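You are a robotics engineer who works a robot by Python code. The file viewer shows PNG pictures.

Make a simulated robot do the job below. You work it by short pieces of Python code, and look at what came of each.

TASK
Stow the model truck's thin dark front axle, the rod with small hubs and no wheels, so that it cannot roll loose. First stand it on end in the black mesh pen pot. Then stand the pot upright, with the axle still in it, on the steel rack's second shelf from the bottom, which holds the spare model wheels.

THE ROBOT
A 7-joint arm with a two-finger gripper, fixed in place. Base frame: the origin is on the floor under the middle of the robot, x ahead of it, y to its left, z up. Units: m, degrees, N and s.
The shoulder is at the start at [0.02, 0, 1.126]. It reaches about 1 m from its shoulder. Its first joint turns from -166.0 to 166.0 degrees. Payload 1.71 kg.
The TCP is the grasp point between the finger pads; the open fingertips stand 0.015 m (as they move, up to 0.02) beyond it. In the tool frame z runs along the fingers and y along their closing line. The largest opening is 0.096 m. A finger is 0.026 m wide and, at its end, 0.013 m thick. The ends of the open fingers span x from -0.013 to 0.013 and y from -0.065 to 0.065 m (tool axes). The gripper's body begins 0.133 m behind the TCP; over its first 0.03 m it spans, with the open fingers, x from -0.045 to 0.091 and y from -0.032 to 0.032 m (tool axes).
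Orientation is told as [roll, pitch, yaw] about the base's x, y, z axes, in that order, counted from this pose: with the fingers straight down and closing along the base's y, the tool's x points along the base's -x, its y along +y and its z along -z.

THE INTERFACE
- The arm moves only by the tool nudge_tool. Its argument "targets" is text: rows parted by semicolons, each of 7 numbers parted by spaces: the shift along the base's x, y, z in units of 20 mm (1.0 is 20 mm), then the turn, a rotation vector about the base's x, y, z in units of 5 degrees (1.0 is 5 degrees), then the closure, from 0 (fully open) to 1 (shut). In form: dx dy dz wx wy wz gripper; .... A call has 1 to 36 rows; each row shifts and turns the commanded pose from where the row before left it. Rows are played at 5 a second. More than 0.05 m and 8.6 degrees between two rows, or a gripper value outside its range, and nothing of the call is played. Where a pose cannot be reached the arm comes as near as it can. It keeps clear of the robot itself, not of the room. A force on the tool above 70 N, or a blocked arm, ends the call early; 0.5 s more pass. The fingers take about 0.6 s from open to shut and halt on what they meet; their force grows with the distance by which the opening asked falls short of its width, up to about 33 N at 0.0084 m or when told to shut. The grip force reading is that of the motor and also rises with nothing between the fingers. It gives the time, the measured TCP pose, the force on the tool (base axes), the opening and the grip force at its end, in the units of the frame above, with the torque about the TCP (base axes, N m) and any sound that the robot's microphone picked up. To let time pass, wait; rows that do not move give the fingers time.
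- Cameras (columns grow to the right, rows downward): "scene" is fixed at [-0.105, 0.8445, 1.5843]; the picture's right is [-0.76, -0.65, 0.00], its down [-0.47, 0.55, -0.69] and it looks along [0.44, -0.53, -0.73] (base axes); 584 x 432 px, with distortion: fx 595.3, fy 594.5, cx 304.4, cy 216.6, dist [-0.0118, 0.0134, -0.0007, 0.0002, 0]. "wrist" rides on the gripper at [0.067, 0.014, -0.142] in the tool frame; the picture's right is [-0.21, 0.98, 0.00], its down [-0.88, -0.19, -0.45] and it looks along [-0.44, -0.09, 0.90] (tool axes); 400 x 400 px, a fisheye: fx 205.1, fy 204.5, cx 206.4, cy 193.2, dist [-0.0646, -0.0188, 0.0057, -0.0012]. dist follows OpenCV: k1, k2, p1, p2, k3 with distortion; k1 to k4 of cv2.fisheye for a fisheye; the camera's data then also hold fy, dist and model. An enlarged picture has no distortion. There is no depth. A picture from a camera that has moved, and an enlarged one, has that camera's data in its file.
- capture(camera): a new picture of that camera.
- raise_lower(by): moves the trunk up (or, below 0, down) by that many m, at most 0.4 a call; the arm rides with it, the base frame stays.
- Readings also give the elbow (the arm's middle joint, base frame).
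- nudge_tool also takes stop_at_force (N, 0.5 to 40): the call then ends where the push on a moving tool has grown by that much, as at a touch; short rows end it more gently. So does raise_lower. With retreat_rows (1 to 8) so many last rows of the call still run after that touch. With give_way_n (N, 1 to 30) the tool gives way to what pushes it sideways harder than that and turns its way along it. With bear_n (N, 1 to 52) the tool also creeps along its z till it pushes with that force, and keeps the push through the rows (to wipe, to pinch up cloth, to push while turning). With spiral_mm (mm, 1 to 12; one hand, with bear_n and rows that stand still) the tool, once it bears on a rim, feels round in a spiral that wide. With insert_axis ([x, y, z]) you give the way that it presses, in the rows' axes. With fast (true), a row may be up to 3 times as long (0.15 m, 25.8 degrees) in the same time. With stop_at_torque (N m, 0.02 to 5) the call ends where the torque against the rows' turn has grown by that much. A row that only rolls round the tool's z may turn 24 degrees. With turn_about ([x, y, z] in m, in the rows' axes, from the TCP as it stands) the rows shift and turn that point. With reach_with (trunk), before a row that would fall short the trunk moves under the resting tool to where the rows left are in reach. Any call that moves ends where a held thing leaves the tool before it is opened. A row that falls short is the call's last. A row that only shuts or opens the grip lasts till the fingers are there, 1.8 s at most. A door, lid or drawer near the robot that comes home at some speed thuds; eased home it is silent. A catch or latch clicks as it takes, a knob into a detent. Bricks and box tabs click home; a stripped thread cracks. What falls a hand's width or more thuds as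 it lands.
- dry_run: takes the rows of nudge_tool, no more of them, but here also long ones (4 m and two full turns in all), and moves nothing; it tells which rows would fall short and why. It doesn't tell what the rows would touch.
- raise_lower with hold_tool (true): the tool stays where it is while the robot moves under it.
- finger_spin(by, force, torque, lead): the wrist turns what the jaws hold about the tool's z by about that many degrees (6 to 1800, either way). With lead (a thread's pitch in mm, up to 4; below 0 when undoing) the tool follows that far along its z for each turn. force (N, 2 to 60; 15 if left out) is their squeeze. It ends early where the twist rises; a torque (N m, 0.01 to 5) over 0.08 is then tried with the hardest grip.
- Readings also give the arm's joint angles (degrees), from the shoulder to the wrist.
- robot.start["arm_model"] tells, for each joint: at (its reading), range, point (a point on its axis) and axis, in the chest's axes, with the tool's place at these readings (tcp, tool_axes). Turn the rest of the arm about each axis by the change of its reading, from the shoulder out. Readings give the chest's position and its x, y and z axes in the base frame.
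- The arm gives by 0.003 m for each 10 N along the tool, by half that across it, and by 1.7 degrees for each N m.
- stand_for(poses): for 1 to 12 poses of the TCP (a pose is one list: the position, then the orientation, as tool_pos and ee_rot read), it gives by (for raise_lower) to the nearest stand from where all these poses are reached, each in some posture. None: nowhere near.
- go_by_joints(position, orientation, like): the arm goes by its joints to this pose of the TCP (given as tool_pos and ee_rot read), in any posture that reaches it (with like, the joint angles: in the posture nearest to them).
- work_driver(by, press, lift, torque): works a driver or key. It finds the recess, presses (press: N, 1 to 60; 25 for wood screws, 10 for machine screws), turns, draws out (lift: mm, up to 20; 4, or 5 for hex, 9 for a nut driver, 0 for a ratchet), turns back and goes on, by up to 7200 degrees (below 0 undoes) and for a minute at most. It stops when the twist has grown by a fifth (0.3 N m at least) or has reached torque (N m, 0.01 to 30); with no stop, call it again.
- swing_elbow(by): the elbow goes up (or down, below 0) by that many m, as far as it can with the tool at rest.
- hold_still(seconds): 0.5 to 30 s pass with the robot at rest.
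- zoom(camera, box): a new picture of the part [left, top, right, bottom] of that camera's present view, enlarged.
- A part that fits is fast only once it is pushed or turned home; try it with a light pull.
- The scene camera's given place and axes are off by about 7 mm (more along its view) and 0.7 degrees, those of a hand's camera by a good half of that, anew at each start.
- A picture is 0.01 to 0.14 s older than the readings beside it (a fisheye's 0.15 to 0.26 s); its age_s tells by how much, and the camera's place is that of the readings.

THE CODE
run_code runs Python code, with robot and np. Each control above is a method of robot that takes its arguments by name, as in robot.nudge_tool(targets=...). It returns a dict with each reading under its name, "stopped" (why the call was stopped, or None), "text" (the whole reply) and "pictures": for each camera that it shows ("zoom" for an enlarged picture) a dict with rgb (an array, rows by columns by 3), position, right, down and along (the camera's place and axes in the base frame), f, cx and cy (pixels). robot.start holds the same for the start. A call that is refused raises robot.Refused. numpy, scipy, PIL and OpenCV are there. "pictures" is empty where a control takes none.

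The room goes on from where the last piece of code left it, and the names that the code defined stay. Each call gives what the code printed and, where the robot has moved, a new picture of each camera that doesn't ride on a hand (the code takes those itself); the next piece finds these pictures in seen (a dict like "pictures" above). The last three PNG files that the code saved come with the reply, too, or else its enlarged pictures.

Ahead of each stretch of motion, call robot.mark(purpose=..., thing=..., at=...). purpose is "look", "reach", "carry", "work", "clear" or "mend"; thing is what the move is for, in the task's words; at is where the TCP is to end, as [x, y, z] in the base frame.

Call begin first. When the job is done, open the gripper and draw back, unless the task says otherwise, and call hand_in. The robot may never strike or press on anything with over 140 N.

Request:
begin()

```text
The code runs in /workdir/runs/start0.
time: 0.0
tool_pos: [0.0941, 0.4046, 1.0955]
ee_rot: [0.1, 0.1, 0.0]
ft_force: [0.0, -0.3, -0.6]
torque: [0.0, -0.01, 0.0]
width: 0.0957
gripper_force: 0.1
joint angles: [-66.3, 10.6, 18.6, 114.9, -5.2, 55.0, 87.6]
elbow: [0.0543, 0.1044, 1.5151]
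trunk travel left (down, up): [-0.205, 0.18]
chest position: [0.0184, 0.001, 1.1261]
chest axes: [[0.9999, -0.0002, -0.0165], [0.0002, 1.0, -0.0001], [0.0165, 0.0, 0.9999]]
at 0 s; pictures: scene
```

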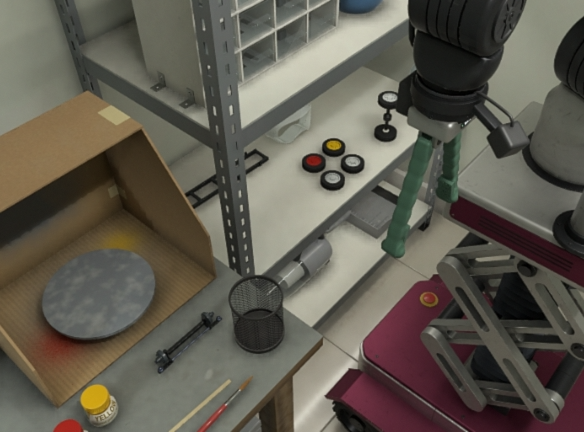

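```python
from PIL import Image
import cv2
print(robot.start.keys())
print(robot.start['text'])
print(robot.start['arm_model'])
p=robot.start['pictures']['scene']
print({k:v for k,v in p.items() if k!='rgb'})
Image.fromarray(p['rgb']).resize((1752,1296),Image.LANCZOS).save('s.png')
w=robot.capture(camera='wrist')
pw=w['pictures']['wrist']
print({k:v for k,v in pw.items() if k!='rgb'})
Image.fromarray(pw['rgb']).resize((1200,1200),Image.LANCZOS).save('w.png')
z=robot.zoom(camera='scene',box=[135,250,315,390])
pz=z['pictures']['zoom']
print({k:v for k,v in pz.items() if k!='rgb'}, pz['rgb'].shape)
Image.fromarray(pz['rgb']).save('z.png')
```

```text
dict_keys(['stopped', 'text', 'time', 'tool_pos', 'ee_rot', 'ft_force', 'torque', 'width', 'gripper_force', 'joint angles', 'elbow', 'trunk travel left (down, up)', 'chest position', 'chest axes', 'pictures', 'arm_model'])
time: 0.0
tool_pos: [0.0941, 0.4046, 1.0955]
ee_rot: [0.1, 0.1, 0.0]
ft_force: [0.0, -0.3, -0.6]
torque: [0.0, -0.01, 0.0]
width: 0.0957
gripper_force: 0.1
joint angles: [-66.3, 10.6, 18.6, 114.9, -5.2, 55.0, 87.6]
elbow: [0.0543, 0.1044, 1.5151]
trunk travel left (down, up): [-0.205, 0.18]
chest position: [0.0184, 0.001, 1.1261]
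chest axes: [[0.9999, -0.0002, -0.0165], [0.0002, 1.0, -0.0001], [0.0165, 0.0, 0.9999]]
{'at': [-66.31, 10.59, 18.61, 114.87, -5.17, 54.97, 87.58], 'range': [[-164.0, 164.0], [-84.0, 118.0], [-147.0, 147.0], [2.0, 147.0], [-164.0, 164.0], [-115.0, 115.0], [-172.0, 172.0]], 'point': [[0.0042, 0.0, -0.1689], [0.0014, -0.0001, 0.0005], [0.0084, 0.0203, 0.1193], [0.0279, 0.1055, 0.39], [0.037, 0.2158, 0.36], [0.0491, 0.4038, 0.229], [0.0514, 0.404, 0.1591]], 'axis': [[0.0165, 0.0001, -0.9999], [-0.9156, 0.4018, -0.0151], [0.0577, 0.1682, 0.9841], [-0.9947, 0.0935, 0.0423], [0.0528, 0.8195, -0.5706], [-0.9986, 0.0422, -0.0318], [0.0319, 0.0025, -0.9995]], 'slides': [False, False, False, False, False, False, False], 'tcp': [0.0573, 0.4044, -0.0278], 'tool_axes': [[-0.9995, 0.0001, -0.0319], [0.0, 1.0, 0.0025], [0.0319, 0.0025, -0.9995]]}
{'position': array([-0.105 ,  0.8445,  1.5843]), 'right': array([-0.7637, -0.6456,  0.    ]), 'down': array([-0.4684,  0.554 , -0.6882]), 'along': array([ 0.4443, -0.5256, -0.7255]), 'f': 595.3, 'cx': 304.4, 'cy': 216.6, 'fy': 594.5, 'dist': array([-0.0118,  0.0134, -0.0007,  0.0002,  0.    ]), 'model': 'radial', 'age_s': 0.056}
{'position': array([0.027 , 0.4204, 1.2379]), 'right': array([0.2059, 0.9786, 0.0014]), 'down': array([ 0.8776, -0.1854,  0.442 ]), 'along': array([ 0.4328, -0.0898, -0.8969]), 'f': 205.1, 'cx': 206.4, 'cy': 193.2, 'fy': 204.5, 'dist': array([-0.0646, -0.0188,  0.0057, -0.0012]), 'model': 'fisheye', 'age_s': 0.189}
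{'position': array([-0.105 ,  0.8445,  1.5843]), 'right': array([-0.7637, -0.6456,  0.    ]), 'down': array([-0.4684,  0.554 , -0.6882]), 'along': array([ 0.4443, -0.5256, -0.7255]), 'f': 1847.9, 'cx': 538.9, 'cy': -103.9, 'age_s': 0.056} (436, 584, 3)
at 0 s; pictures: s.png, w.png, z.png
```

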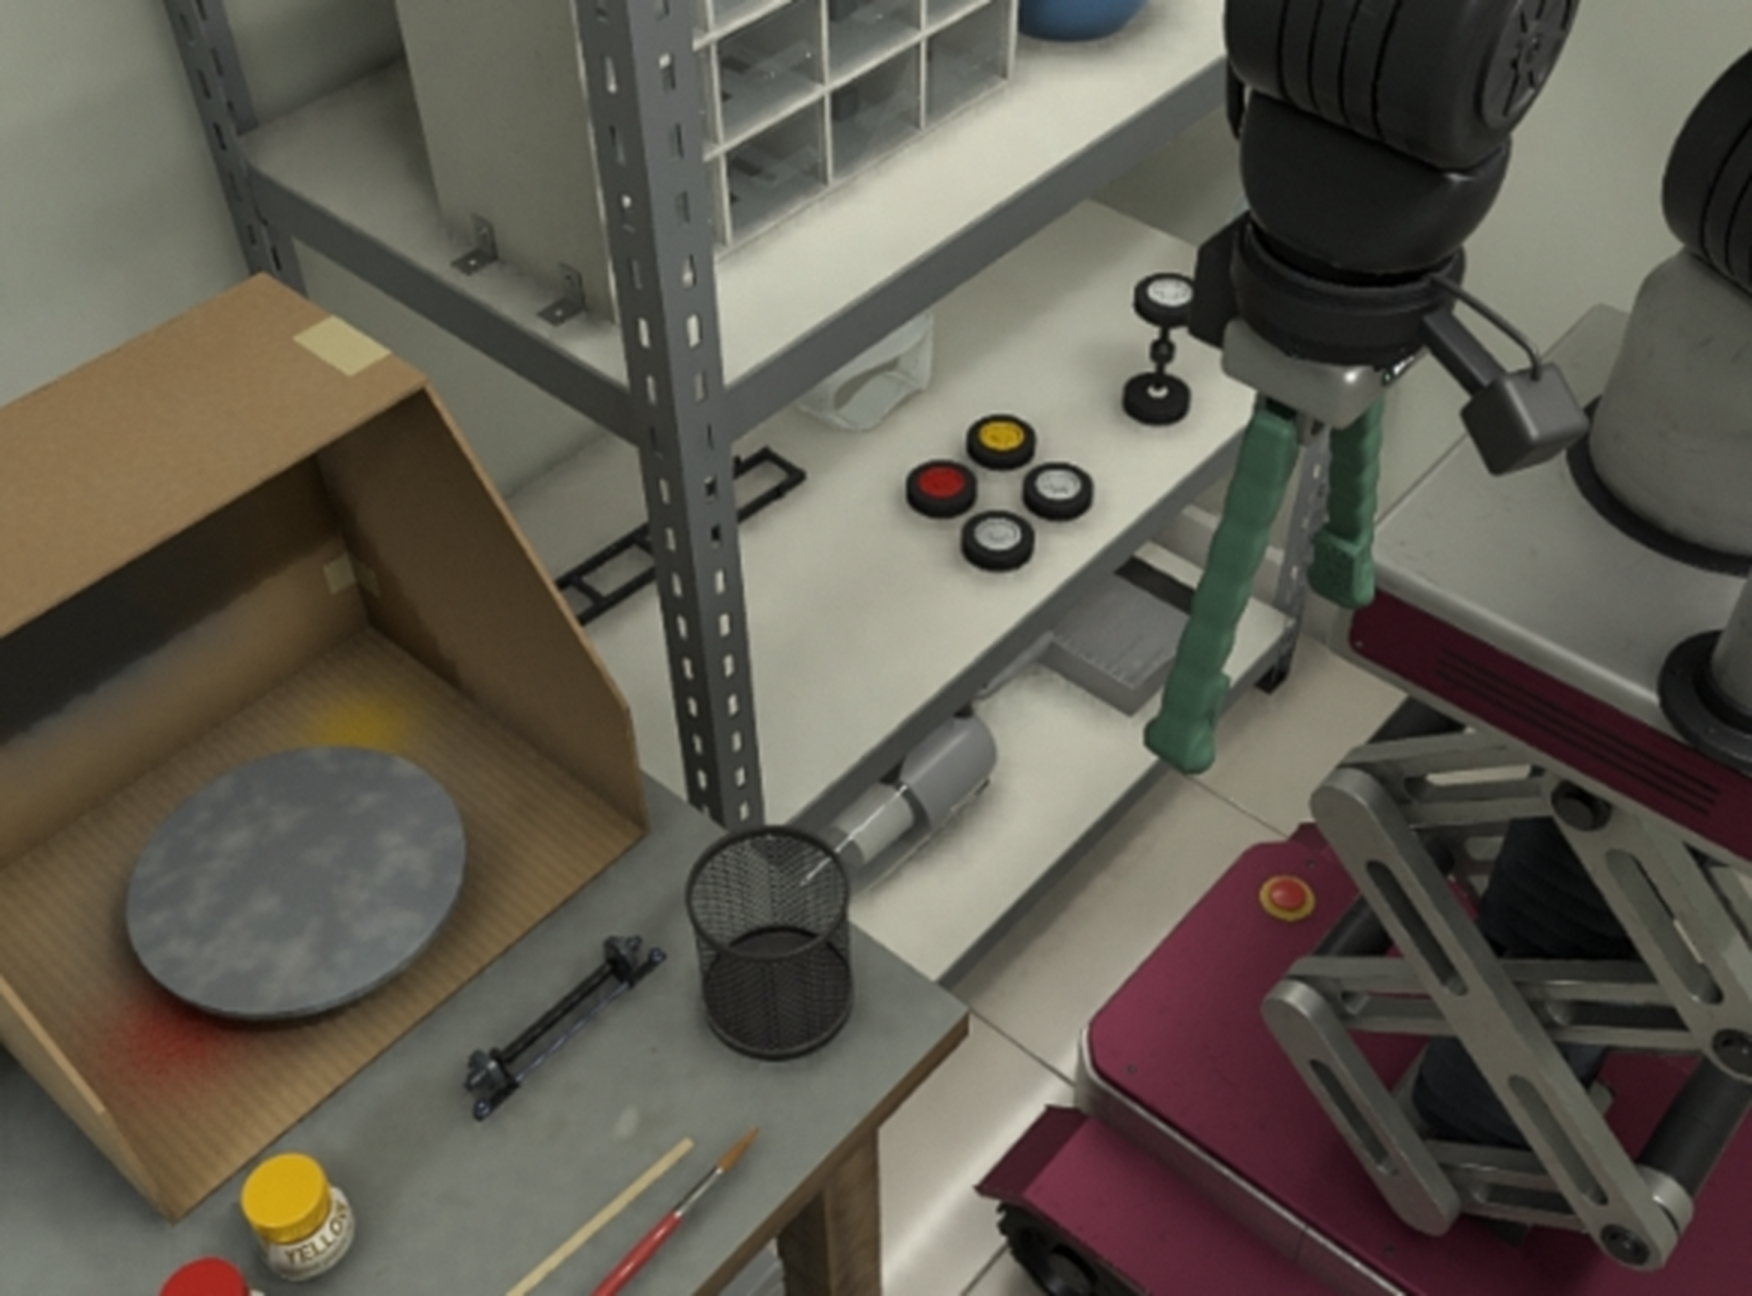

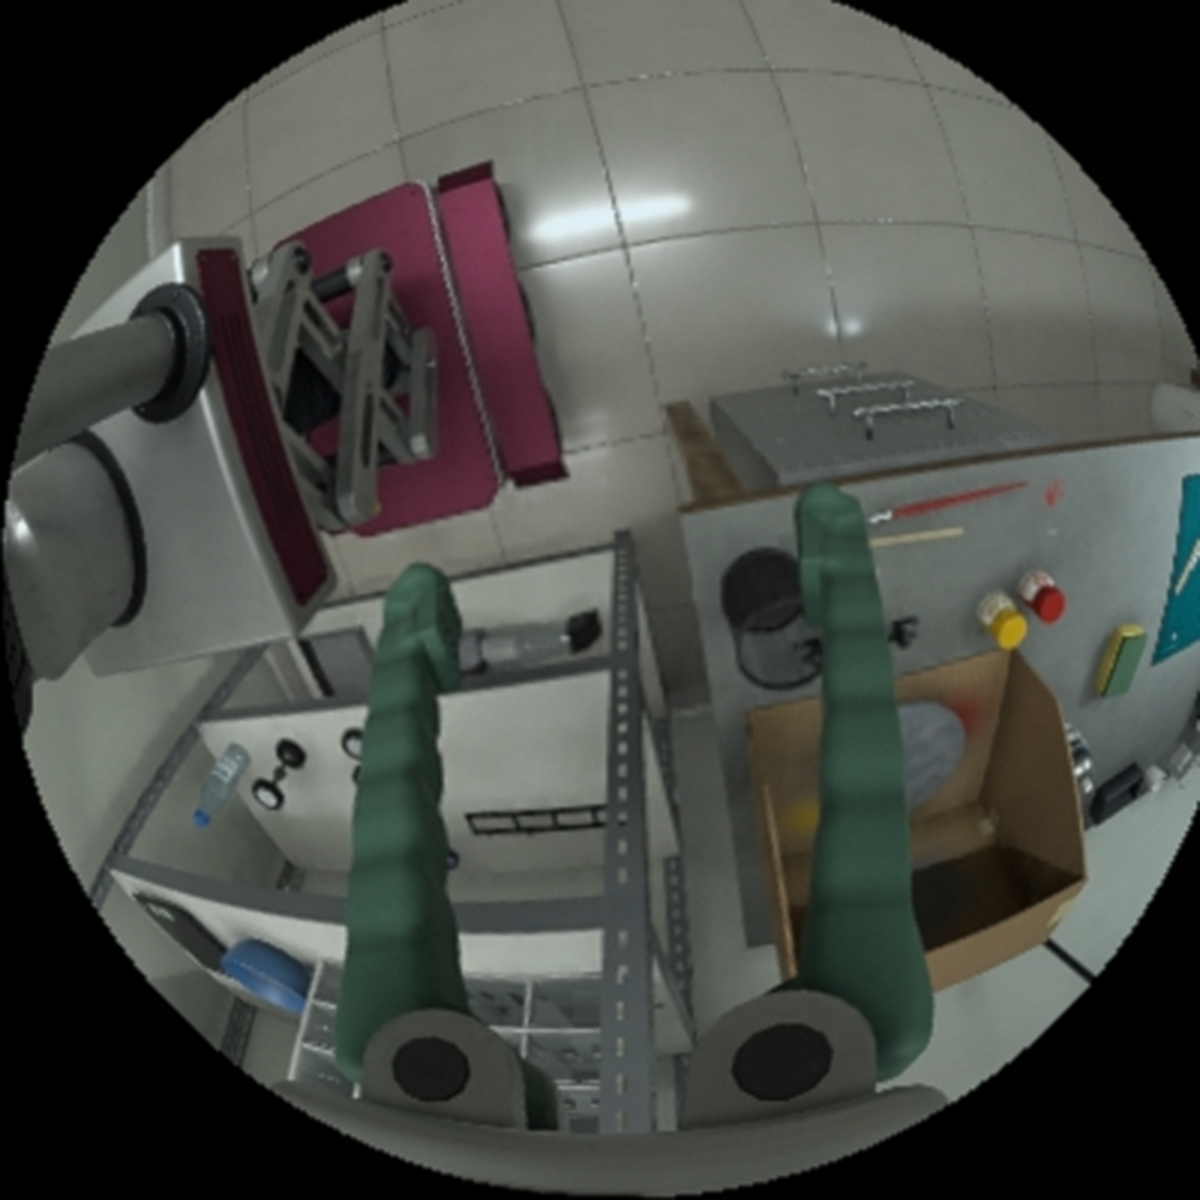

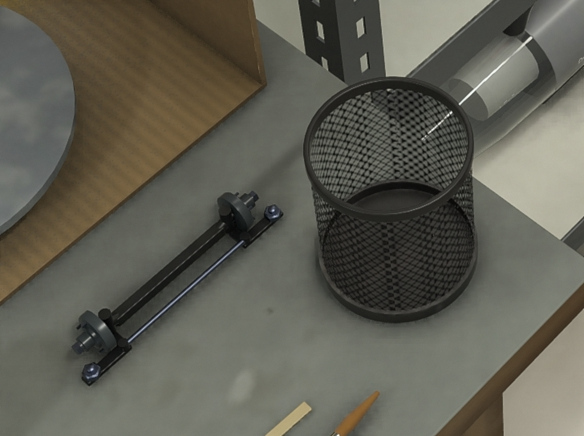

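```python
from scipy.spatial.transform import Rotation as Rot
S0=robot.start['pictures']['scene']; W0=pw; Z0=pz
def ray(p,u,v):
    f=p['f']; fy=p.get('fy',f) or f
    K=np.array([[f,0,p['cx']],[0,fy,p['cy']],[0,0,1.]])
    pt=np.array([[[u,v]]],float)
    if p.get('dist') is None:
        x,y=(u-p['cx'])/f,(v-p['cy'])/fy
    elif p.get('model')=='fisheye':
        x,y=cv2.fisheye.undistortPoints(pt,K,np.array(p['dist'],float))[0,0]
    else:
        x,y=cv2.undistortPoints(pt,K,np.array(p['dist'],float))[0,0]
    d=x*np.array(p['right'])+y*np.array(p['down'])+np.array(p['along'])
    return np.array(p['position'],float), d/np.linalg.norm(d)
def proj(p,X):
    X=np.atleast_2d(np.array(X,float))-p['position']
    c=np.stack([X@p['right'],X@p['down'],X@p['along']],1)
    f=p['f']; fy=p.get('fy',f) or f
    K=np.array([[f,0,p['cx']],[0,fy,p['cy']],[0,0,1.]])
    if p.get('dist') is None:
        return np.stack([f*c[:,0]/c[:,2]+p['cx'],fy*c[:,1]/c[:,2]+p['cy']],1)
    if p.get('model')=='fisheye':
        r=np.hypot(c[:,0],c[:,1]); th=np.arctan2(r,c[:,2]); k=p['dist']
        td=th*(1+k[0]*th**2+k[1]*th**4+k[2]*th**6+k[3]*th**8)
        return np.stack([f*td*c[:,0]/r+p['cx'],fy*td*c[:,1]/r+p['cy']],1)
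    return cv2.projectPoints(c,np.zeros(3),np.zeros(3),K,np.array(p['dist'],float))[0][:,0]
def onz(p,u,v,z):
    o,d=ray(p,u,v); return o+d*(z-o[2])/d[2]
def tri(*obs):
    A=np.zeros((3,3));b=np.zeros(3);R=[]
    for p,u,v in obs:
        o,d=ray(p,u,v);M=np.eye(3)-np.outer(d,d);A+=M;b+=M@o;R.append((o,M))
    X=np.linalg.solve(A,b)
    return X.round(4),[round(float(np.linalg.norm(M@(X-o))),4) for o,M in R]
def zoom(cam,box,name,s=2):
    q=robot.zoom(camera=cam,box=box)['pictures']['zoom']
    h,w=q['rgb'].shape[:2]
    Image.fromarray(q['rgb']).resize((w*s,h*s),Image.LANCZOS).save(name)
    print(name,q['rgb'].shape,{k:v for k,v in q.items() if k!='rgb'})
    return q
def up(u,v,s): return ((u+.5)/s-.5,(v+.5)/s-.5)
np.set_printoptions(precision=4,suppress=True)
print('table corner',tri((S0,*up(968,1012,3)),(W0,*up(681,513,3))))
print('box corner',tri((S0,*up(646,832,3)),(W0,*up(748,712,3))))
print('box corner2',tri((S0,*up(174,1220,3)),(W0,*up(1012,648,3))))
print('yellow cap',tri((S0,*up(284,1187,3)),(W0,*up(1011,630,3))))
print('axle top wheel',tri((S0,*up(1168,292,3)),(W0,*up(266,796,3))))
print('axle bottom wheel',tri((S0,*up(1157,392,3)),(W0,*up(289,755,3))))
Zw1=zoom('wrist',[215,155,325,265],'a.png')
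Zw2=zoom('wrist',[140,160,240,340],'b.png')
Zs2=zoom('scene',[145,300,235,380],'c.png')
```

```text
table corner (array([0.2045, 0.4346, 0.7651]), [0.0004, 0.0004])
box corner (array([0.4144, 0.4666, 0.7772]), [0.0004, 0.0004])
box corner2 (array([0.418 , 0.7762, 0.7766]), [0.0005, 0.0005])
yellow cap (array([0.3622, 0.7384, 0.8196]), [0.0023, 0.0023])
axle top wheel (array([ 0.5477, -0.2604,  0.6915]), [0.0022, 0.0022])
axle bottom wheel (array([ 0.5327, -0.2386,  0.6059]), [0.0013, 0.0013])
a.png (400, 400, 3) {'position': array([0.027 , 0.4204, 1.2379]), 'right': array([0.2059, 0.9786, 0.0014]), 'down': array([ 0.8776, -0.1854,  0.442 ]), 'along': array([ 0.4328, -0.0898, -0.8969]), 'f': 588.1, 'cx': -25.0, 'cy': 136.2, 'age_s': 0.189}
b.png (400, 400, 3) {'position': array([0.027 , 0.4204, 1.2379]), 'right': array([0.2059, 0.9786, 0.0014]), 'down': array([ 0.8776, -0.1854,  0.442 ]), 'along': array([ 0.4328, -0.0898, -0.8969]), 'f': 342.1, 'cx': 239.8, 'cy': 58.5, 'age_s': 0.189}
c.png (436, 584, 3) {'position': array([-0.105 ,  0.8445,  1.5843]), 'right': array([-0.7637, -0.6456,  0.    ]), 'down': array([-0.4684,  0.554 , -0.6882]), 'along': array([ 0.4443, -0.5256, -0.7255]), 'f': 3231.7, 'cx': 913.9, 'cy': -453.9, 'age_s': 0.056}
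at 0 s; pictures: a.png, b.png, c.png
```

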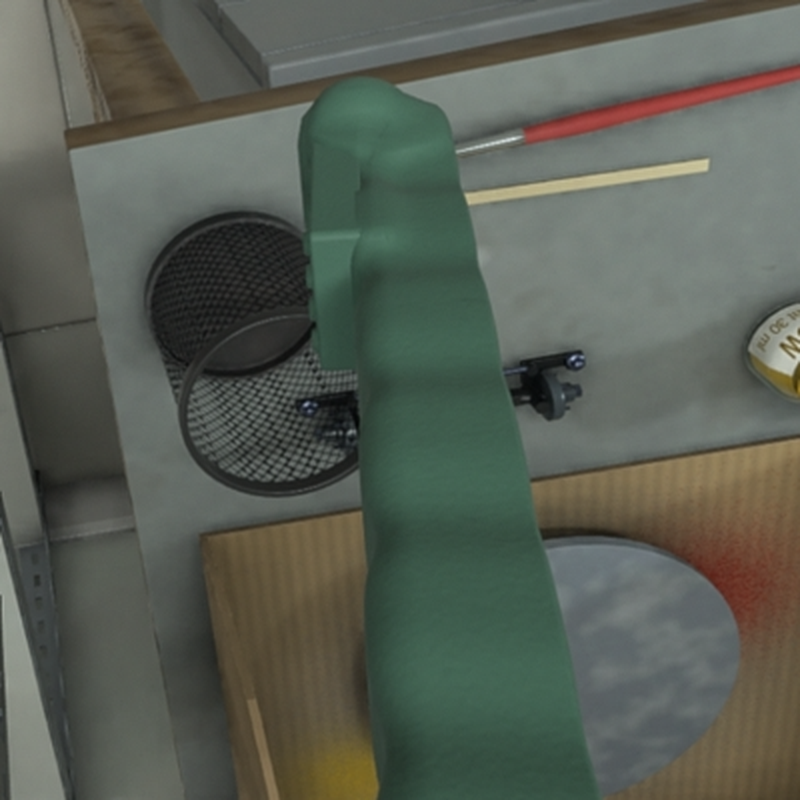

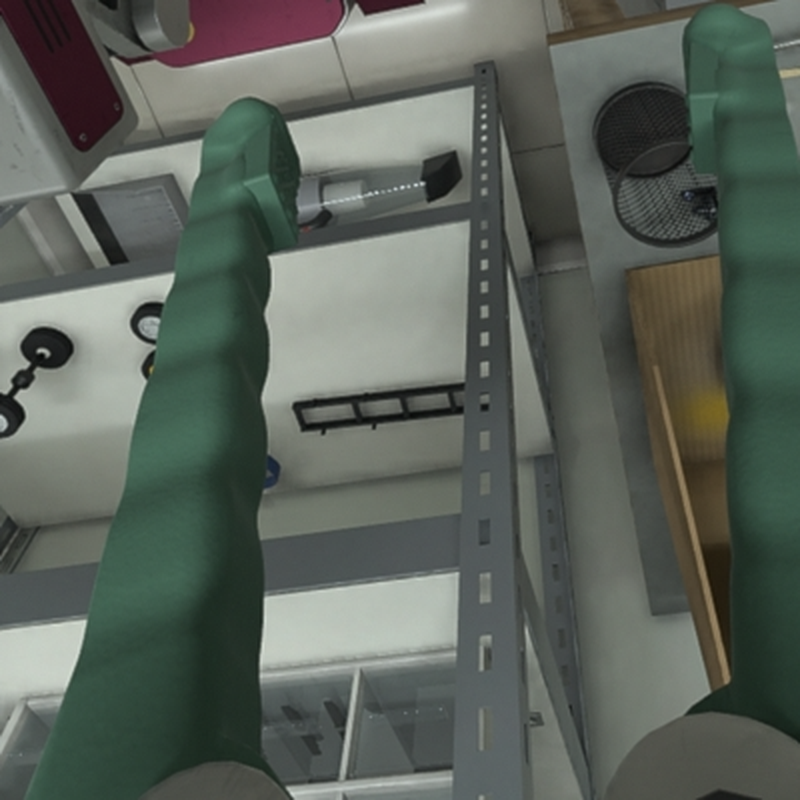

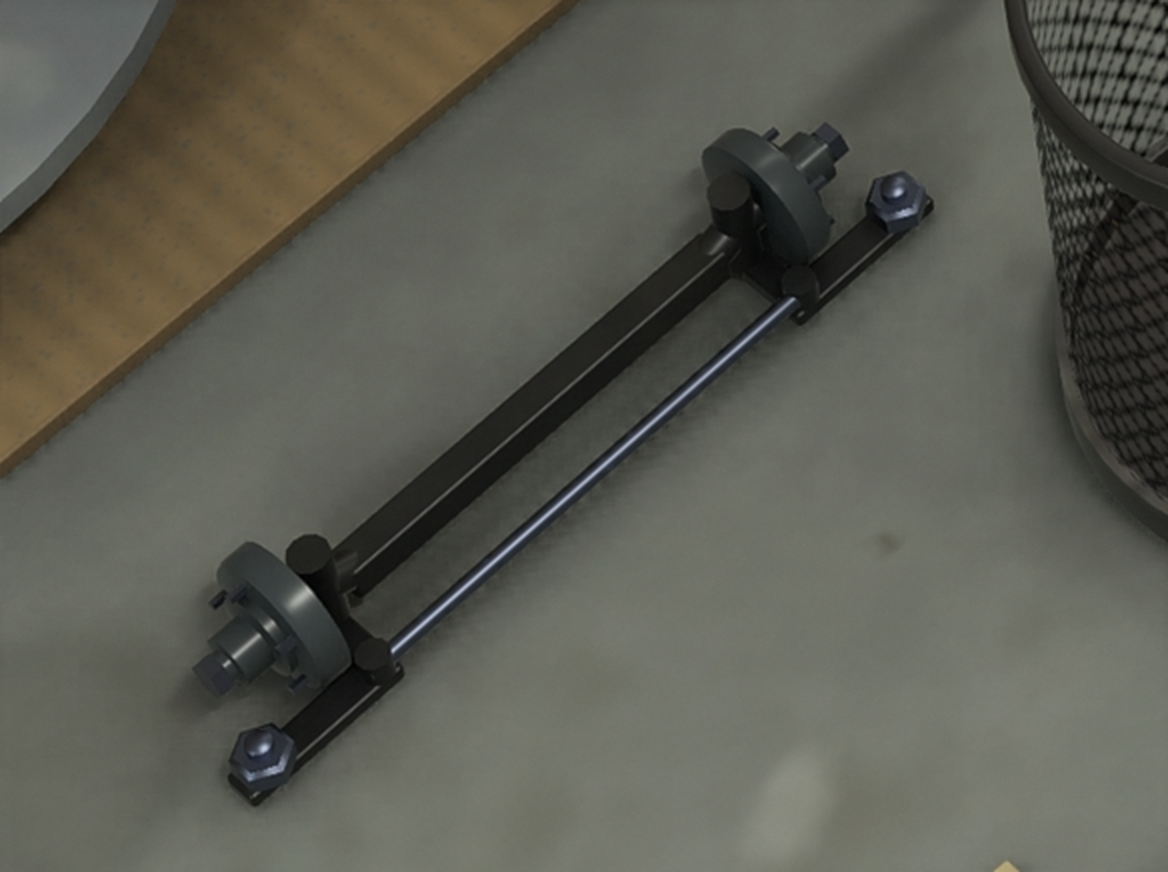

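```python
print('nut near(+y)',tri((Zs2,*up(259,745,2)),(Zw1,*up(577,361,2))))
print('nut far(-y)',tri((Zs2,*up(897,188,2)),(Zw1,*up(308,408,2))))
print('spindle +y',tri((Zs2,*up(208,678,2)),(Zw1,*up(581,391,2))))
print('box corner',tri((Z0,266,85),(Zw1,*up(201,535,2))))
print('table corner',tri((S0,*up(968,1012,3)),(Zw1,*up(70,149,2))))
for z in (0.765,0.77):
    print(z)
    for n,(u,v,dz) in dict(sp1=(208,678,.012),sp2=(835,138,.012),k1=(308,553,.022),k2=(729,193,.022),t1=(374,655,.008),t2=(799,278,.008),b1=(345,560,.012),b2=(705,243,.012),e1=(243,790,.002),e2=(930,200,.002)).items():
        print(n,onz(Zs2,*up(u,v,2),z+dz))
Zs3=zoom('scene',[205,265,315,360],'a.png')
Zs4=zoom('scene',[190,60,430,300],'b.png')
Zs5=zoom('scene',[230,180,450,350],'c.png')
```

```text
nut near(+y) (array([0.3497, 0.6419, 0.7802]), [0.0002, 0.0002])
nut far(-y) (array([0.3487, 0.5212, 0.7808]), [0.0005, 0.0005])
spindle +y (array([0.3606, 0.6409, 0.7864]), [0.0008, 0.0008])
box corner (array([0.4124, 0.4652, 0.7781]), [0.0014, 0.0014])
table corner (array([0.2056, 0.435 , 0.7664]), [0.0019, 0.0019])
0.765
sp1 [0.3652 0.6388 0.777 ]
sp2 [0.3638 0.5196 0.777 ]
k1 [0.3639 0.6195 0.787 ]
k2 [0.3628 0.5403 0.787 ]
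t1 [0.3525 0.6203 0.773 ]
t2 [0.3522 0.5385 0.773 ]
b1 [0.3649 0.6141 0.777 ]
b2 [0.365  0.5448 0.777 ]
e1 [0.3537 0.6445 0.767 ]
e2 [0.3506 0.5141 0.767 ]
0.77
sp1 [0.3623 0.6401 0.782 ]
sp2 [0.3609 0.5216 0.782 ]
k1 [0.361  0.6209 0.792 ]
k2 [0.3599 0.5422 0.792 ]
t1 [0.3497 0.6217 0.778 ]
t2 [0.3494 0.5404 0.778 ]
b1 [0.362  0.6155 0.782 ]
b2 [0.3621 0.5467 0.782 ]
e1 [0.3509 0.6457 0.772 ]
e2 [0.3479 0.5161 0.772 ]
a.png (436, 584, 3) {'position': array([-0.105 ,  0.8445,  1.5843]), 'right': array([-0.7637, -0.6456,  0.    ]), 'down': array([-0.4684,  0.554 , -0.6882]), 'along': array([ 0.4443, -0.5256, -0.7255]), 'f': 2725.1, 'cx': 495.4, 'cy': -222.0, 'age_s': 0.056}
b.png (436, 584, 3) {'position': array([-0.105 ,  0.8445,  1.5843]), 'right': array([-0.7637, -0.6456,  0.    ]), 'down': array([-0.4684,  0.554 , -0.6882]), 'along': array([ 0.4443, -0.5256, -0.7255]), 'f': 1080.3, 'cx': 281.7, 'cy': 284.6, 'age_s': 0.056}
c.png (436, 584, 3) {'position': array([-0.105 ,  0.8445,  1.5843]), 'right': array([-0.7637, -0.6456,  0.    ]), 'down': array([-0.4684,  0.554 , -0.6882]), 'along': array([ 0.4443, -0.5256, -0.7255]), 'f': 1523.9, 'cx': 200.7, 'cy': 93.7, 'age_s': 0.056}
at 0 s; pictures: a.png, b.png, c.png
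```

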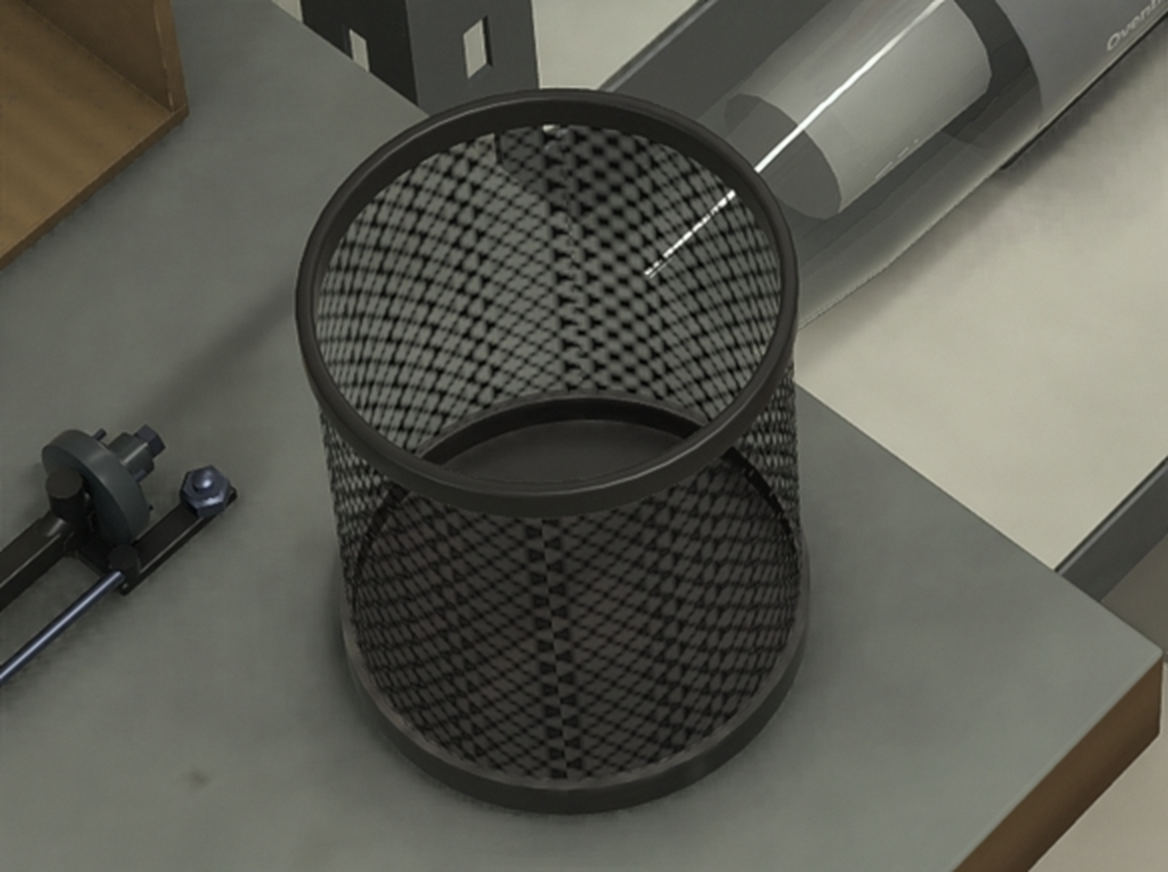

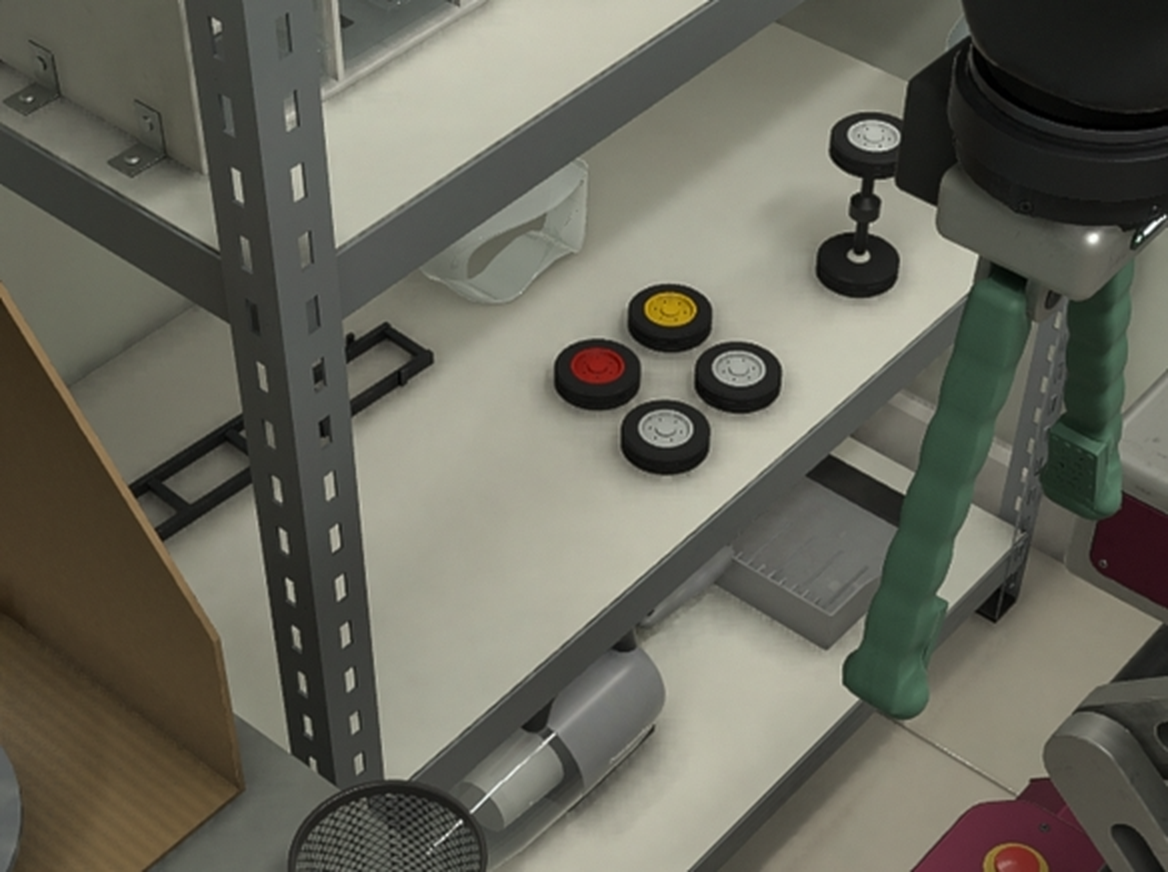

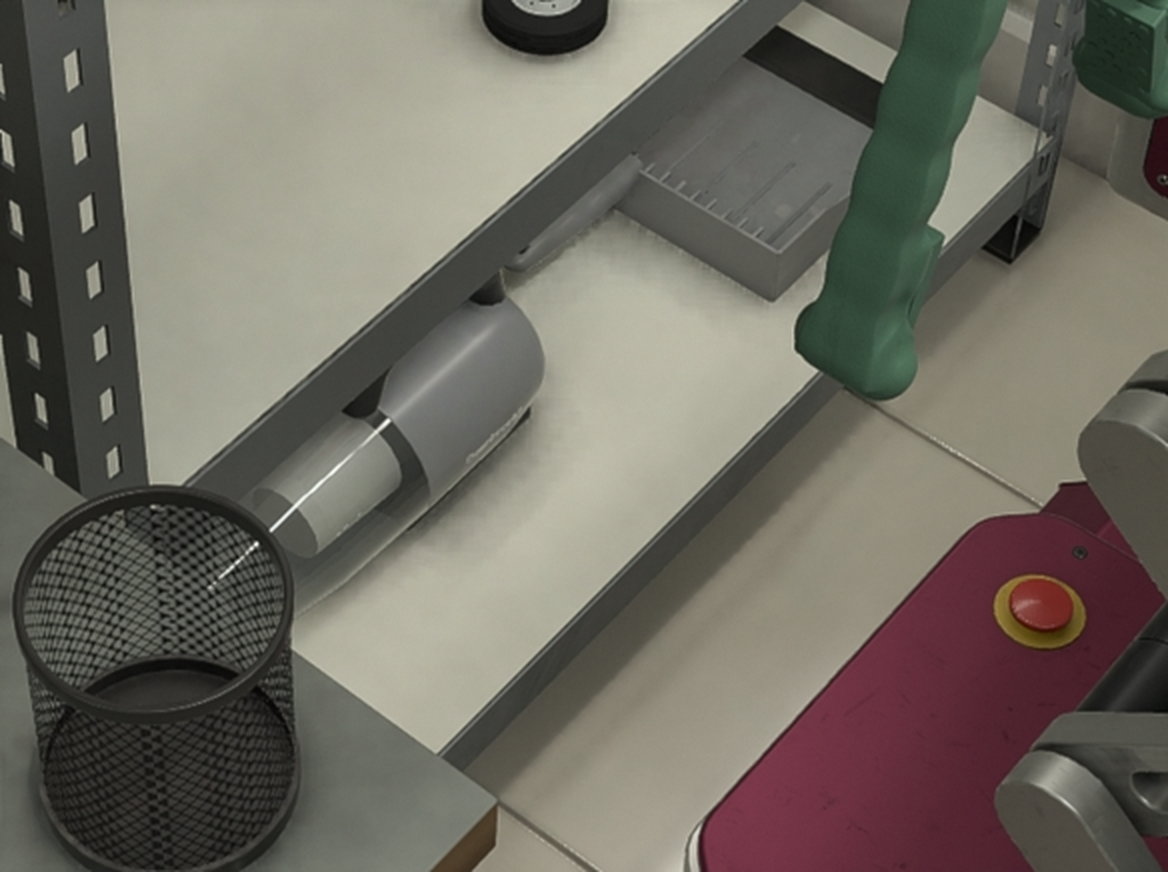

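```python
from scipy.optimize import least_squares
def circ(c,r,n=720):
    t=np.linspace(0,2*np.pi,n);return np.array(c)+np.stack([r*np.cos(t),r*np.sin(t),0*t],1)
def cd(p,c,r,pts):
    out=[]
    for u,v in pts:
        X=onz(p,u,v,c[2]); out.append((np.hypot(*(X[:2]-c[:2]))-r)*1000)
    return out
# rim top (outer edge)
top_s=[up(*q,2) for q in [(296,300),(550,89),(798,285),(360,160),(700,127),(440,108),(765,185),(550,494)]]
top_w=[up(*q,2) for q in [(179,410),(280,496),(205,465),(205,346),(290,312),(340,479)]]
bot_s=[up(*q,2) for q in [(575,814),(450,784),(700,775),(380,722),(780,695)]]
bot_w=[up(*q,2) for q in [(145,300),(240,210),(175,241),(295,222)]]
f=lambda x: cd(Zs3,x[:3],x[3],top_s)+cd(Zw1,x[:3],x[3],top_w)
r=least_squares(f,[.28,.49,.87,.04]);print(r.x,r.fun)
f=lambda x: cd(Zs3,x[:3],x[3],bot_s)+cd(Zw1,x[:3],x[3],bot_w)
r=least_squares(f,[.28,.49,.77,.04]);print(r.x,r.fun)
# rack
print('chassis corner front',tri((Zs4,*up(431,354,2)),(Zw2,*up(294,405,2))))
print('chassis corner back',tri((Zs4,*up(388,325,2)),(Zw2,*up(302,431,2))))
print('rear axle lower hub',tri((Zs4,*up(858,256,2)),(Zw2,*up(44,354,2))))
print('rear axle diff',tri((Zs4,*up(864,207,2)),(Zw2,*up(23,380,2))))
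def plane(p,a,b):
    o,d1=ray(p,*a);_,d2=ray(p,*b);n=np.cross(d1,d2);n/=np.linalg.norm(n);return n,n@o
def line(p1,a1,b1,p2,a2,b2,axis,vals):
    n1,c1=plane(p1,a1,b1);n2,c2=plane(p2,a2,b2);e=np.eye(3)[axis]
    print('  angle',np.degrees(np.arccos(abs(n1@n2))))
    return [np.linalg.solve(np.array([n1,n2,e]),[c1,c2,v]) for v in vals]
print('shelf2 front top edge',line(Zs4,up(412,779,2),up(968,298,2),Zw2,up(469,219,2),up(0,301,2),1,[.25,0,-.3]))
print('shelf3 front top edge',line(Zs4,up(337,249,2),up(715,0,2),Zw2,up(458,570,2),up(0,624,2),1,[.25,0,-.3]))
print('shelf3 front bot edge',line(Zs4,up(343,317,2),up(803,0,2),Zw2,up(461,514,2),up(0,574,2),1,[.25,0,-.3]))
print('post inner edge',line(Zs4,up(312,0,2),up(384,779,2),Zw2,up(453,790,2),up(474,70,2),2,[.1,.6,1.1]))
for z in (.57,.58,.59,.6):
    print(z,onz(Zs4,*up(412,779,2),z),onz(Zs4,*up(968,298,2),z),onz(Zw2,*up(469,219,2),z),onz(Zw2,*up(0,301,2),z))
for n,q in dict(red=(597,367),yel=(669,309),w1=(738,368),w2=(665,427)).items(): print(n,onz(Zs4,*up(*q,2),.605))
```

```text
[0.2846 0.4951 0.8681 0.0403] [-0.727  -0.9432  0.6134 -0.3518 -0.7346 -0.1072 -0.1529 -0.0423  0.4104
  1.5147 -0.8142  1.5187 -1.2113  1.0272]
[0.2846 0.4962 0.7745 0.0395] [ 1.1742  0.0399  1.1095 -0.6426  1.1045  1.017  -1.3379 -2.0053 -0.4593]
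chassis corner front (array([0.7147, 0.02  , 0.5826]), [0.0008, 0.0008])
chassis corner back (array([0.7561, 0.0198, 0.5887]), [0.0008, 0.0008])
rear axle lower hub (array([ 0.5095, -0.1998,  0.6433]), [0.0003, 0.0003])
rear axle diff (array([ 0.5158, -0.2101,  0.6752]), [0.0007, 0.0007])
  angle 3.960544221468285
shelf2 front top edge [array([0.4581, 0.25  , 0.5974]), array([0.4377, 0.    , 0.6271]), array([ 0.4133, -0.3   ,  0.6628])]
  angle 15.069011762183164
shelf3 front top edge [array([0.4896, 0.25  , 0.9594]), array([0.4859, 0.    , 0.959 ]), array([ 0.4814, -0.3   ,  0.9585])]
  angle 13.531339401258457
shelf3 front bot edge [array([0.4858, 0.25  , 0.9233]), array([0.482 , 0.    , 0.9242]), array([ 0.4775, -0.3   ,  0.9254])]
  angle 28.68798575004179
post inner edge [array([0.4832, 0.3148, 0.1   ]), array([0.4834, 0.3124, 0.6   ]), array([0.4836, 0.31  , 1.1   ])]
0.57 [0.4745 0.2983 0.57  ] [ 0.4671 -0.2921  0.57  ] [0.4766 0.3134 0.57  ] [ 0.4758 -0.2877  0.57  ]
0.58 [0.4688 0.3037 0.58  ] [ 0.4614 -0.2809  0.58  ] [0.4699 0.315  0.58  ] [ 0.4691 -0.2771  0.58  ]
0.59 [0.4631 0.3091 0.59  ] [ 0.4558 -0.2697  0.59  ] [0.4632 0.3166 0.59  ] [ 0.4624 -0.2665  0.59  ]
0.6 [0.4574 0.3145 0.6   ] [ 0.4501 -0.2585  0.6   ] [0.4564 0.3182 0.6   ] [ 0.4556 -0.2559  0.6   ]
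red [ 0.6011 -0.0259  0.605 ]
yel [ 0.6018 -0.1064  0.605 ]
w1 [ 0.5266 -0.0875  0.605 ]
w2 [ 0.5279 -0.0086  0.605 ]
at 0 s; pictures: none, as the robot has not moved
```

```python
print('box wall knee',tri((Zs4,*up(219,637,2)),(Zw2,*up(657,367,2))))
print('platform red panel front bottom',tri((S0,*up(1358,645,3)),(W0,*up(322,578,3))))
print('base estop',tri((S0,*up(1287,893,3)),(W0,*up(372,508,3))))
Zs6=zoom('scene',[400,80,584,300],'a.png')
Zw3=zoom('wrist',[10,70,130,240],'b.png')
Zs7=zoom('scene',[365,115,485,265],'c.png')
R0=np.diag([-1.,1,-1])
def Rof(rpy): return Rot.from_euler('xyz',rpy,degrees=True).as_matrix()@R0
def rpyof(R): return Rot.from_matrix(R@R0).as_euler('xyz',degrees=True)
def row(p0,Ra,p1,Rb,g):
    d=(np.array(p1)-p0)/.02; w=Rot.from_matrix(Rb@Ra.T).as_rotvec(degrees=True)/5
    return ' '.join('%.4f'%v for v in [*d,*w,g])
P=np.array(robot.start['tool_pos']);Rc=Rof(robot.start['ee_rot'])
for y,a in [(0.632,0),(0.632,5),(0.632,10),(0.607,10),(0.607,15)]:
    Rg=Rof([0,a,90])
    print(y,a,Rg[:,2],robot.dry_run(targets=row(P,Rc,[.357,y,.88],Rg,.5)+';'+row([.357,y,.88],Rg,[.357,y,.788],Rg,.5))['text'])
```

```text
box wall knee (array([0.4101, 0.4661, 0.8876]), [0.0006, 0.0006])
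platform red panel front bottom (array([0.144 , 0.1863, 0.8937]), [0.0044, 0.0044])
base estop (array([ 0.2359, -0.0391,  0.3473]), [0.0069, 0.0069])
a.png (436, 584, 3) {'position': array([-0.105 ,  0.8445,  1.5843]), 'right': array([-0.7637, -0.6456,  0.    ]), 'down': array([-0.4684,  0.554 , -0.6882]), 'along': array([ 0.4443, -0.5256, -0.7255]), 'f': 1177.5, 'cx': -24.0, 'cy': 270.6, 'age_s': 0.056}
b.png (400, 400, 3) {'position': array([0.027 , 0.4204, 1.2379]), 'right': array([0.2059, 0.9786, 0.0014]), 'down': array([ 0.8776, -0.1854,  0.442 ]), 'along': array([ 0.4328, -0.0898, -0.8969]), 'f': 154.5, 'cx': 331.2, 'cy': 331.2, 'age_s': 0.189}
c.png (436, 584, 3) {'position': array([-0.105 ,  0.8445,  1.5843]), 'right': array([-0.7637, -0.6456,  0.    ]), 'down': array([-0.4684,  0.554 , -0.6882]), 'along': array([ 0.4443, -0.5256, -0.7255]), 'f': 1728.4, 'cx': -58.6, 'cy': 295.4, 'age_s': 0.056}
0.632 0 [ 0.  0. -1.] every row is in reach
0.632 5 [-0.     -0.0872 -0.9962] every row is in reach
0.632 10 [-0.     -0.1736 -0.9848] would fall short: row 1, 2 (row 1: the arm is stretched; short by 0.013 m and 3.0 degrees; no clear posture reaches the last pose from here; it does with the tool turned by [30.0, 0.0, 0.0] degrees about the base axes; with reach_with the robot looks for a place from which the rows are in reach)
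0.607 10 [-0.     -0.1736 -0.9848] every row is in reach
0.607 15 [-0.     -0.2588 -0.9659] would fall short: row 1, 2 (row 1: the arm is stretched; short by 0.01 m and 2.0 degrees; no clear posture reaches the last pose from here; it does with the tool turned by [30.0, 0.0, 0.0] degrees about the base axes; with reach_with the robot looks for a place from which the rows are in reach)
at 0 s; pictures: scene, a.png, b.png, c.png
```

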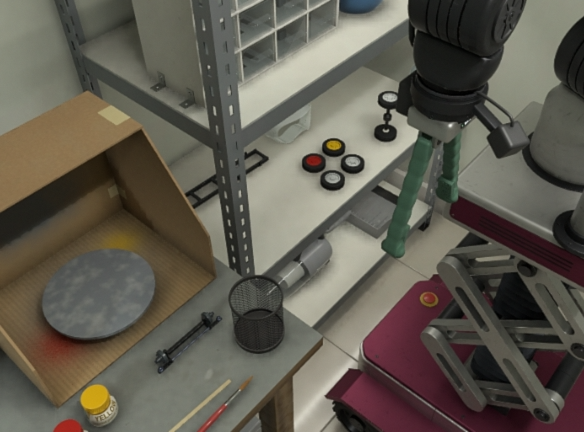

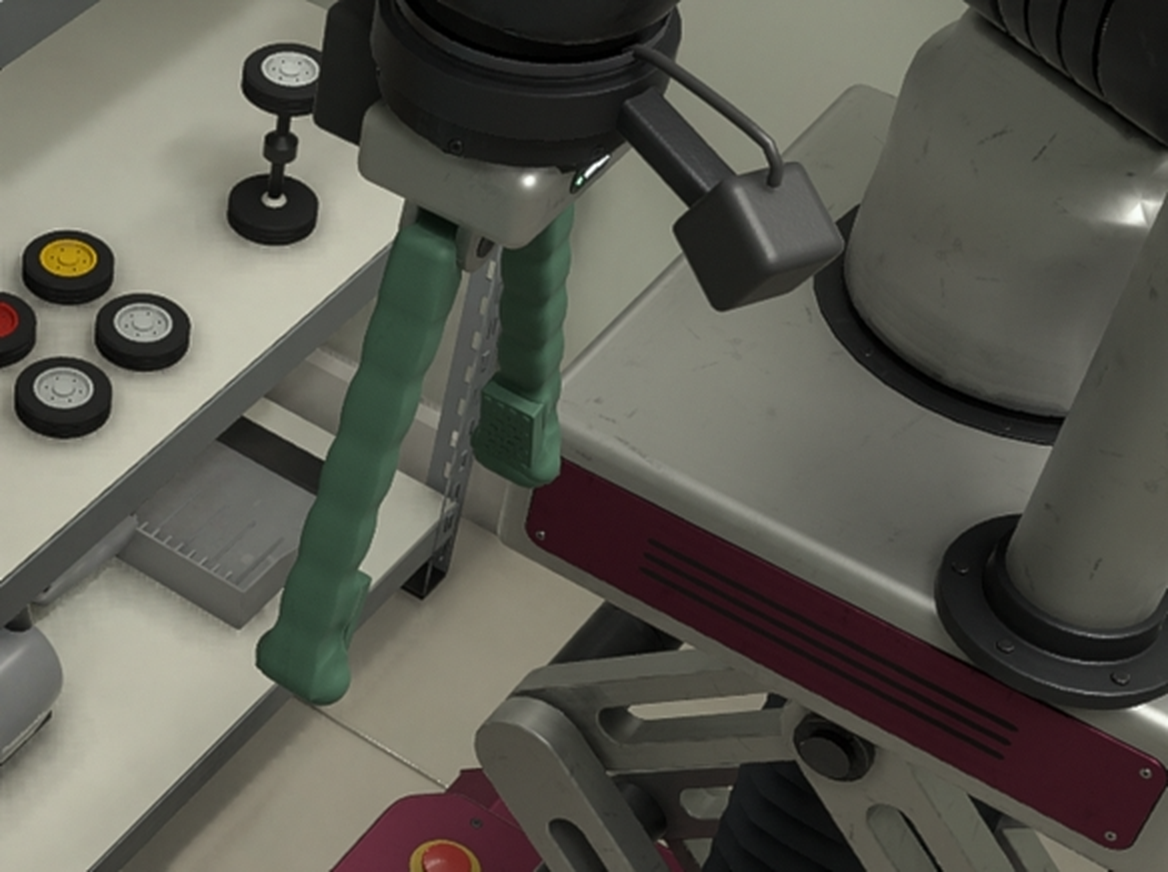

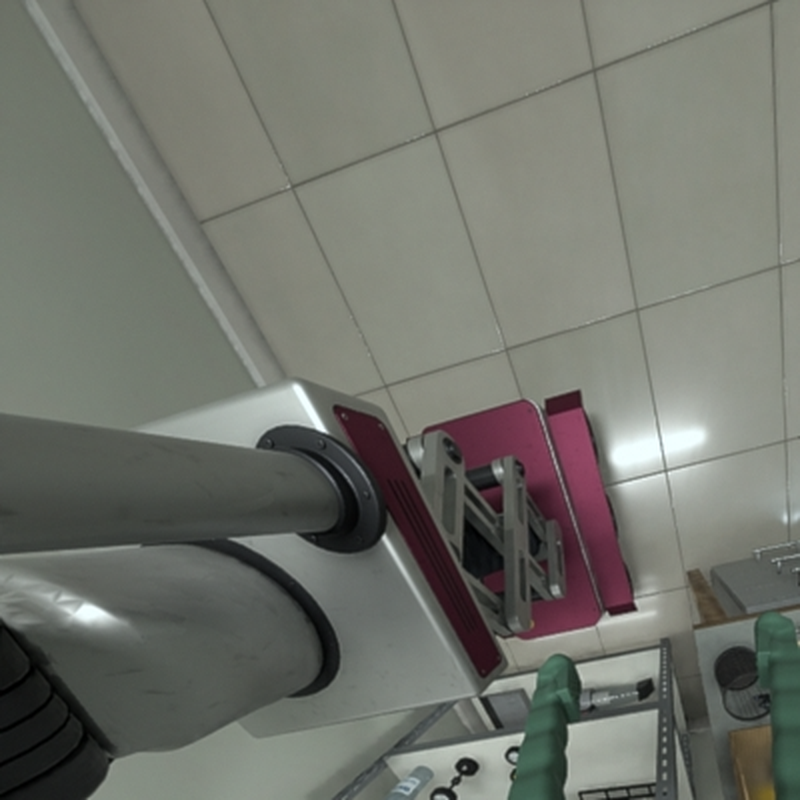

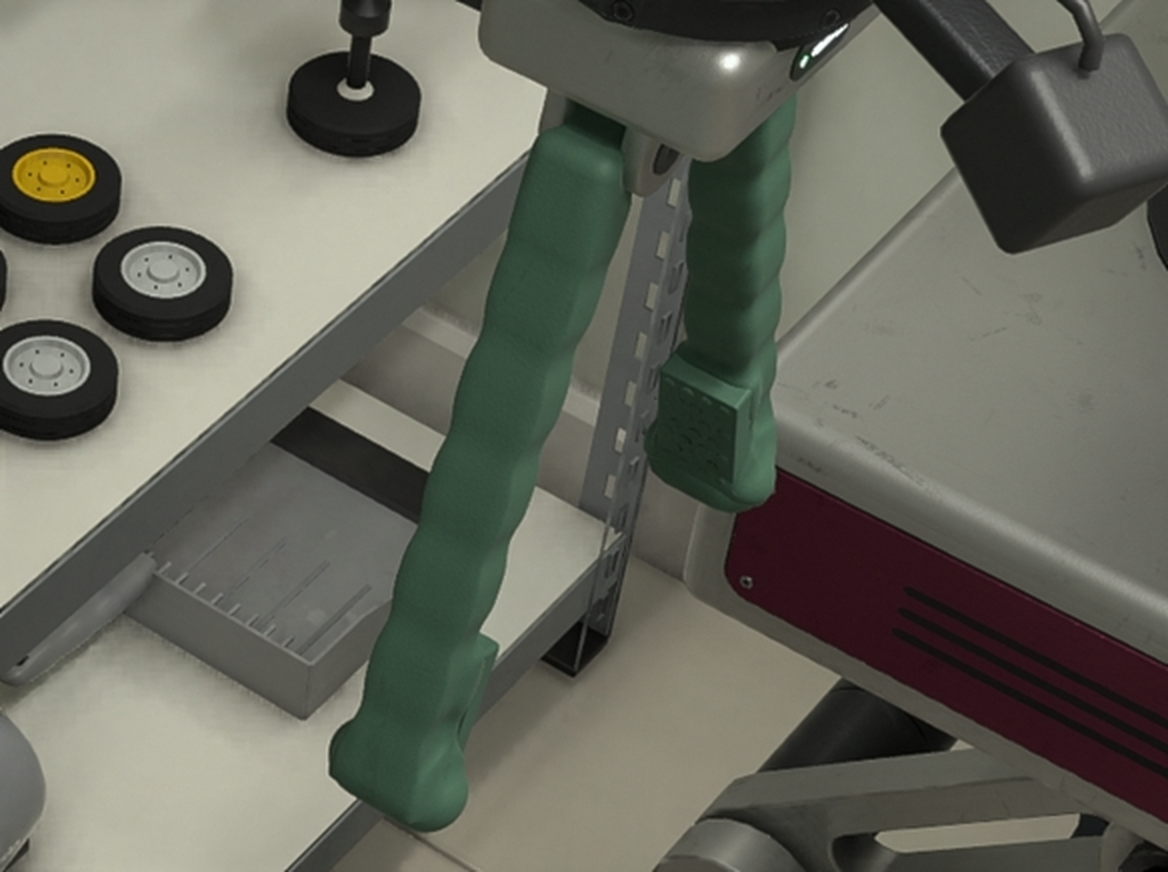

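```python
Zf1=zoom('wrist',[112,180,168,236],'a.png')
Zf2=zoom('wrist',[250,155,310,215],'b.png')
Zf3=zoom('scene',[418,158,478,208],'c.png')
```

```text
a.png (400, 400, 3) {'position': array([0.027 , 0.4204, 1.2379]), 'right': array([0.2059, 0.9786, 0.0014]), 'down': array([ 0.8776, -0.1854,  0.442 ]), 'along': array([ 0.4328, -0.0898, -0.8969]), 'f': 1230.7, 'cx': 634.1, 'cy': 99.2, 'age_s': 0.189}
b.png (400, 400, 3) {'position': array([0.027 , 0.4204, 1.2379]), 'right': array([0.2059, 0.9786, 0.0014]), 'down': array([ 0.8776, -0.1854,  0.442 ]), 'along': array([ 0.4328, -0.0898, -0.8969]), 'f': 1115.6, 'cx': -241.7, 'cy': 251.4, 'age_s': 0.189}
c.png (436, 584, 3) {'position': array([-0.105 ,  0.8445,  1.5843]), 'right': array([-0.7637, -0.6456,  0.    ]), 'down': array([-0.4684,  0.554 , -0.6882]), 'along': array([ 0.4443, -0.5256, -0.7255]), 'f': 5188.3, 'cx': -960.2, 'cy': 511.4, 'age_s': 0.056}
at 0 s; pictures: a.png, b.png, c.png
```

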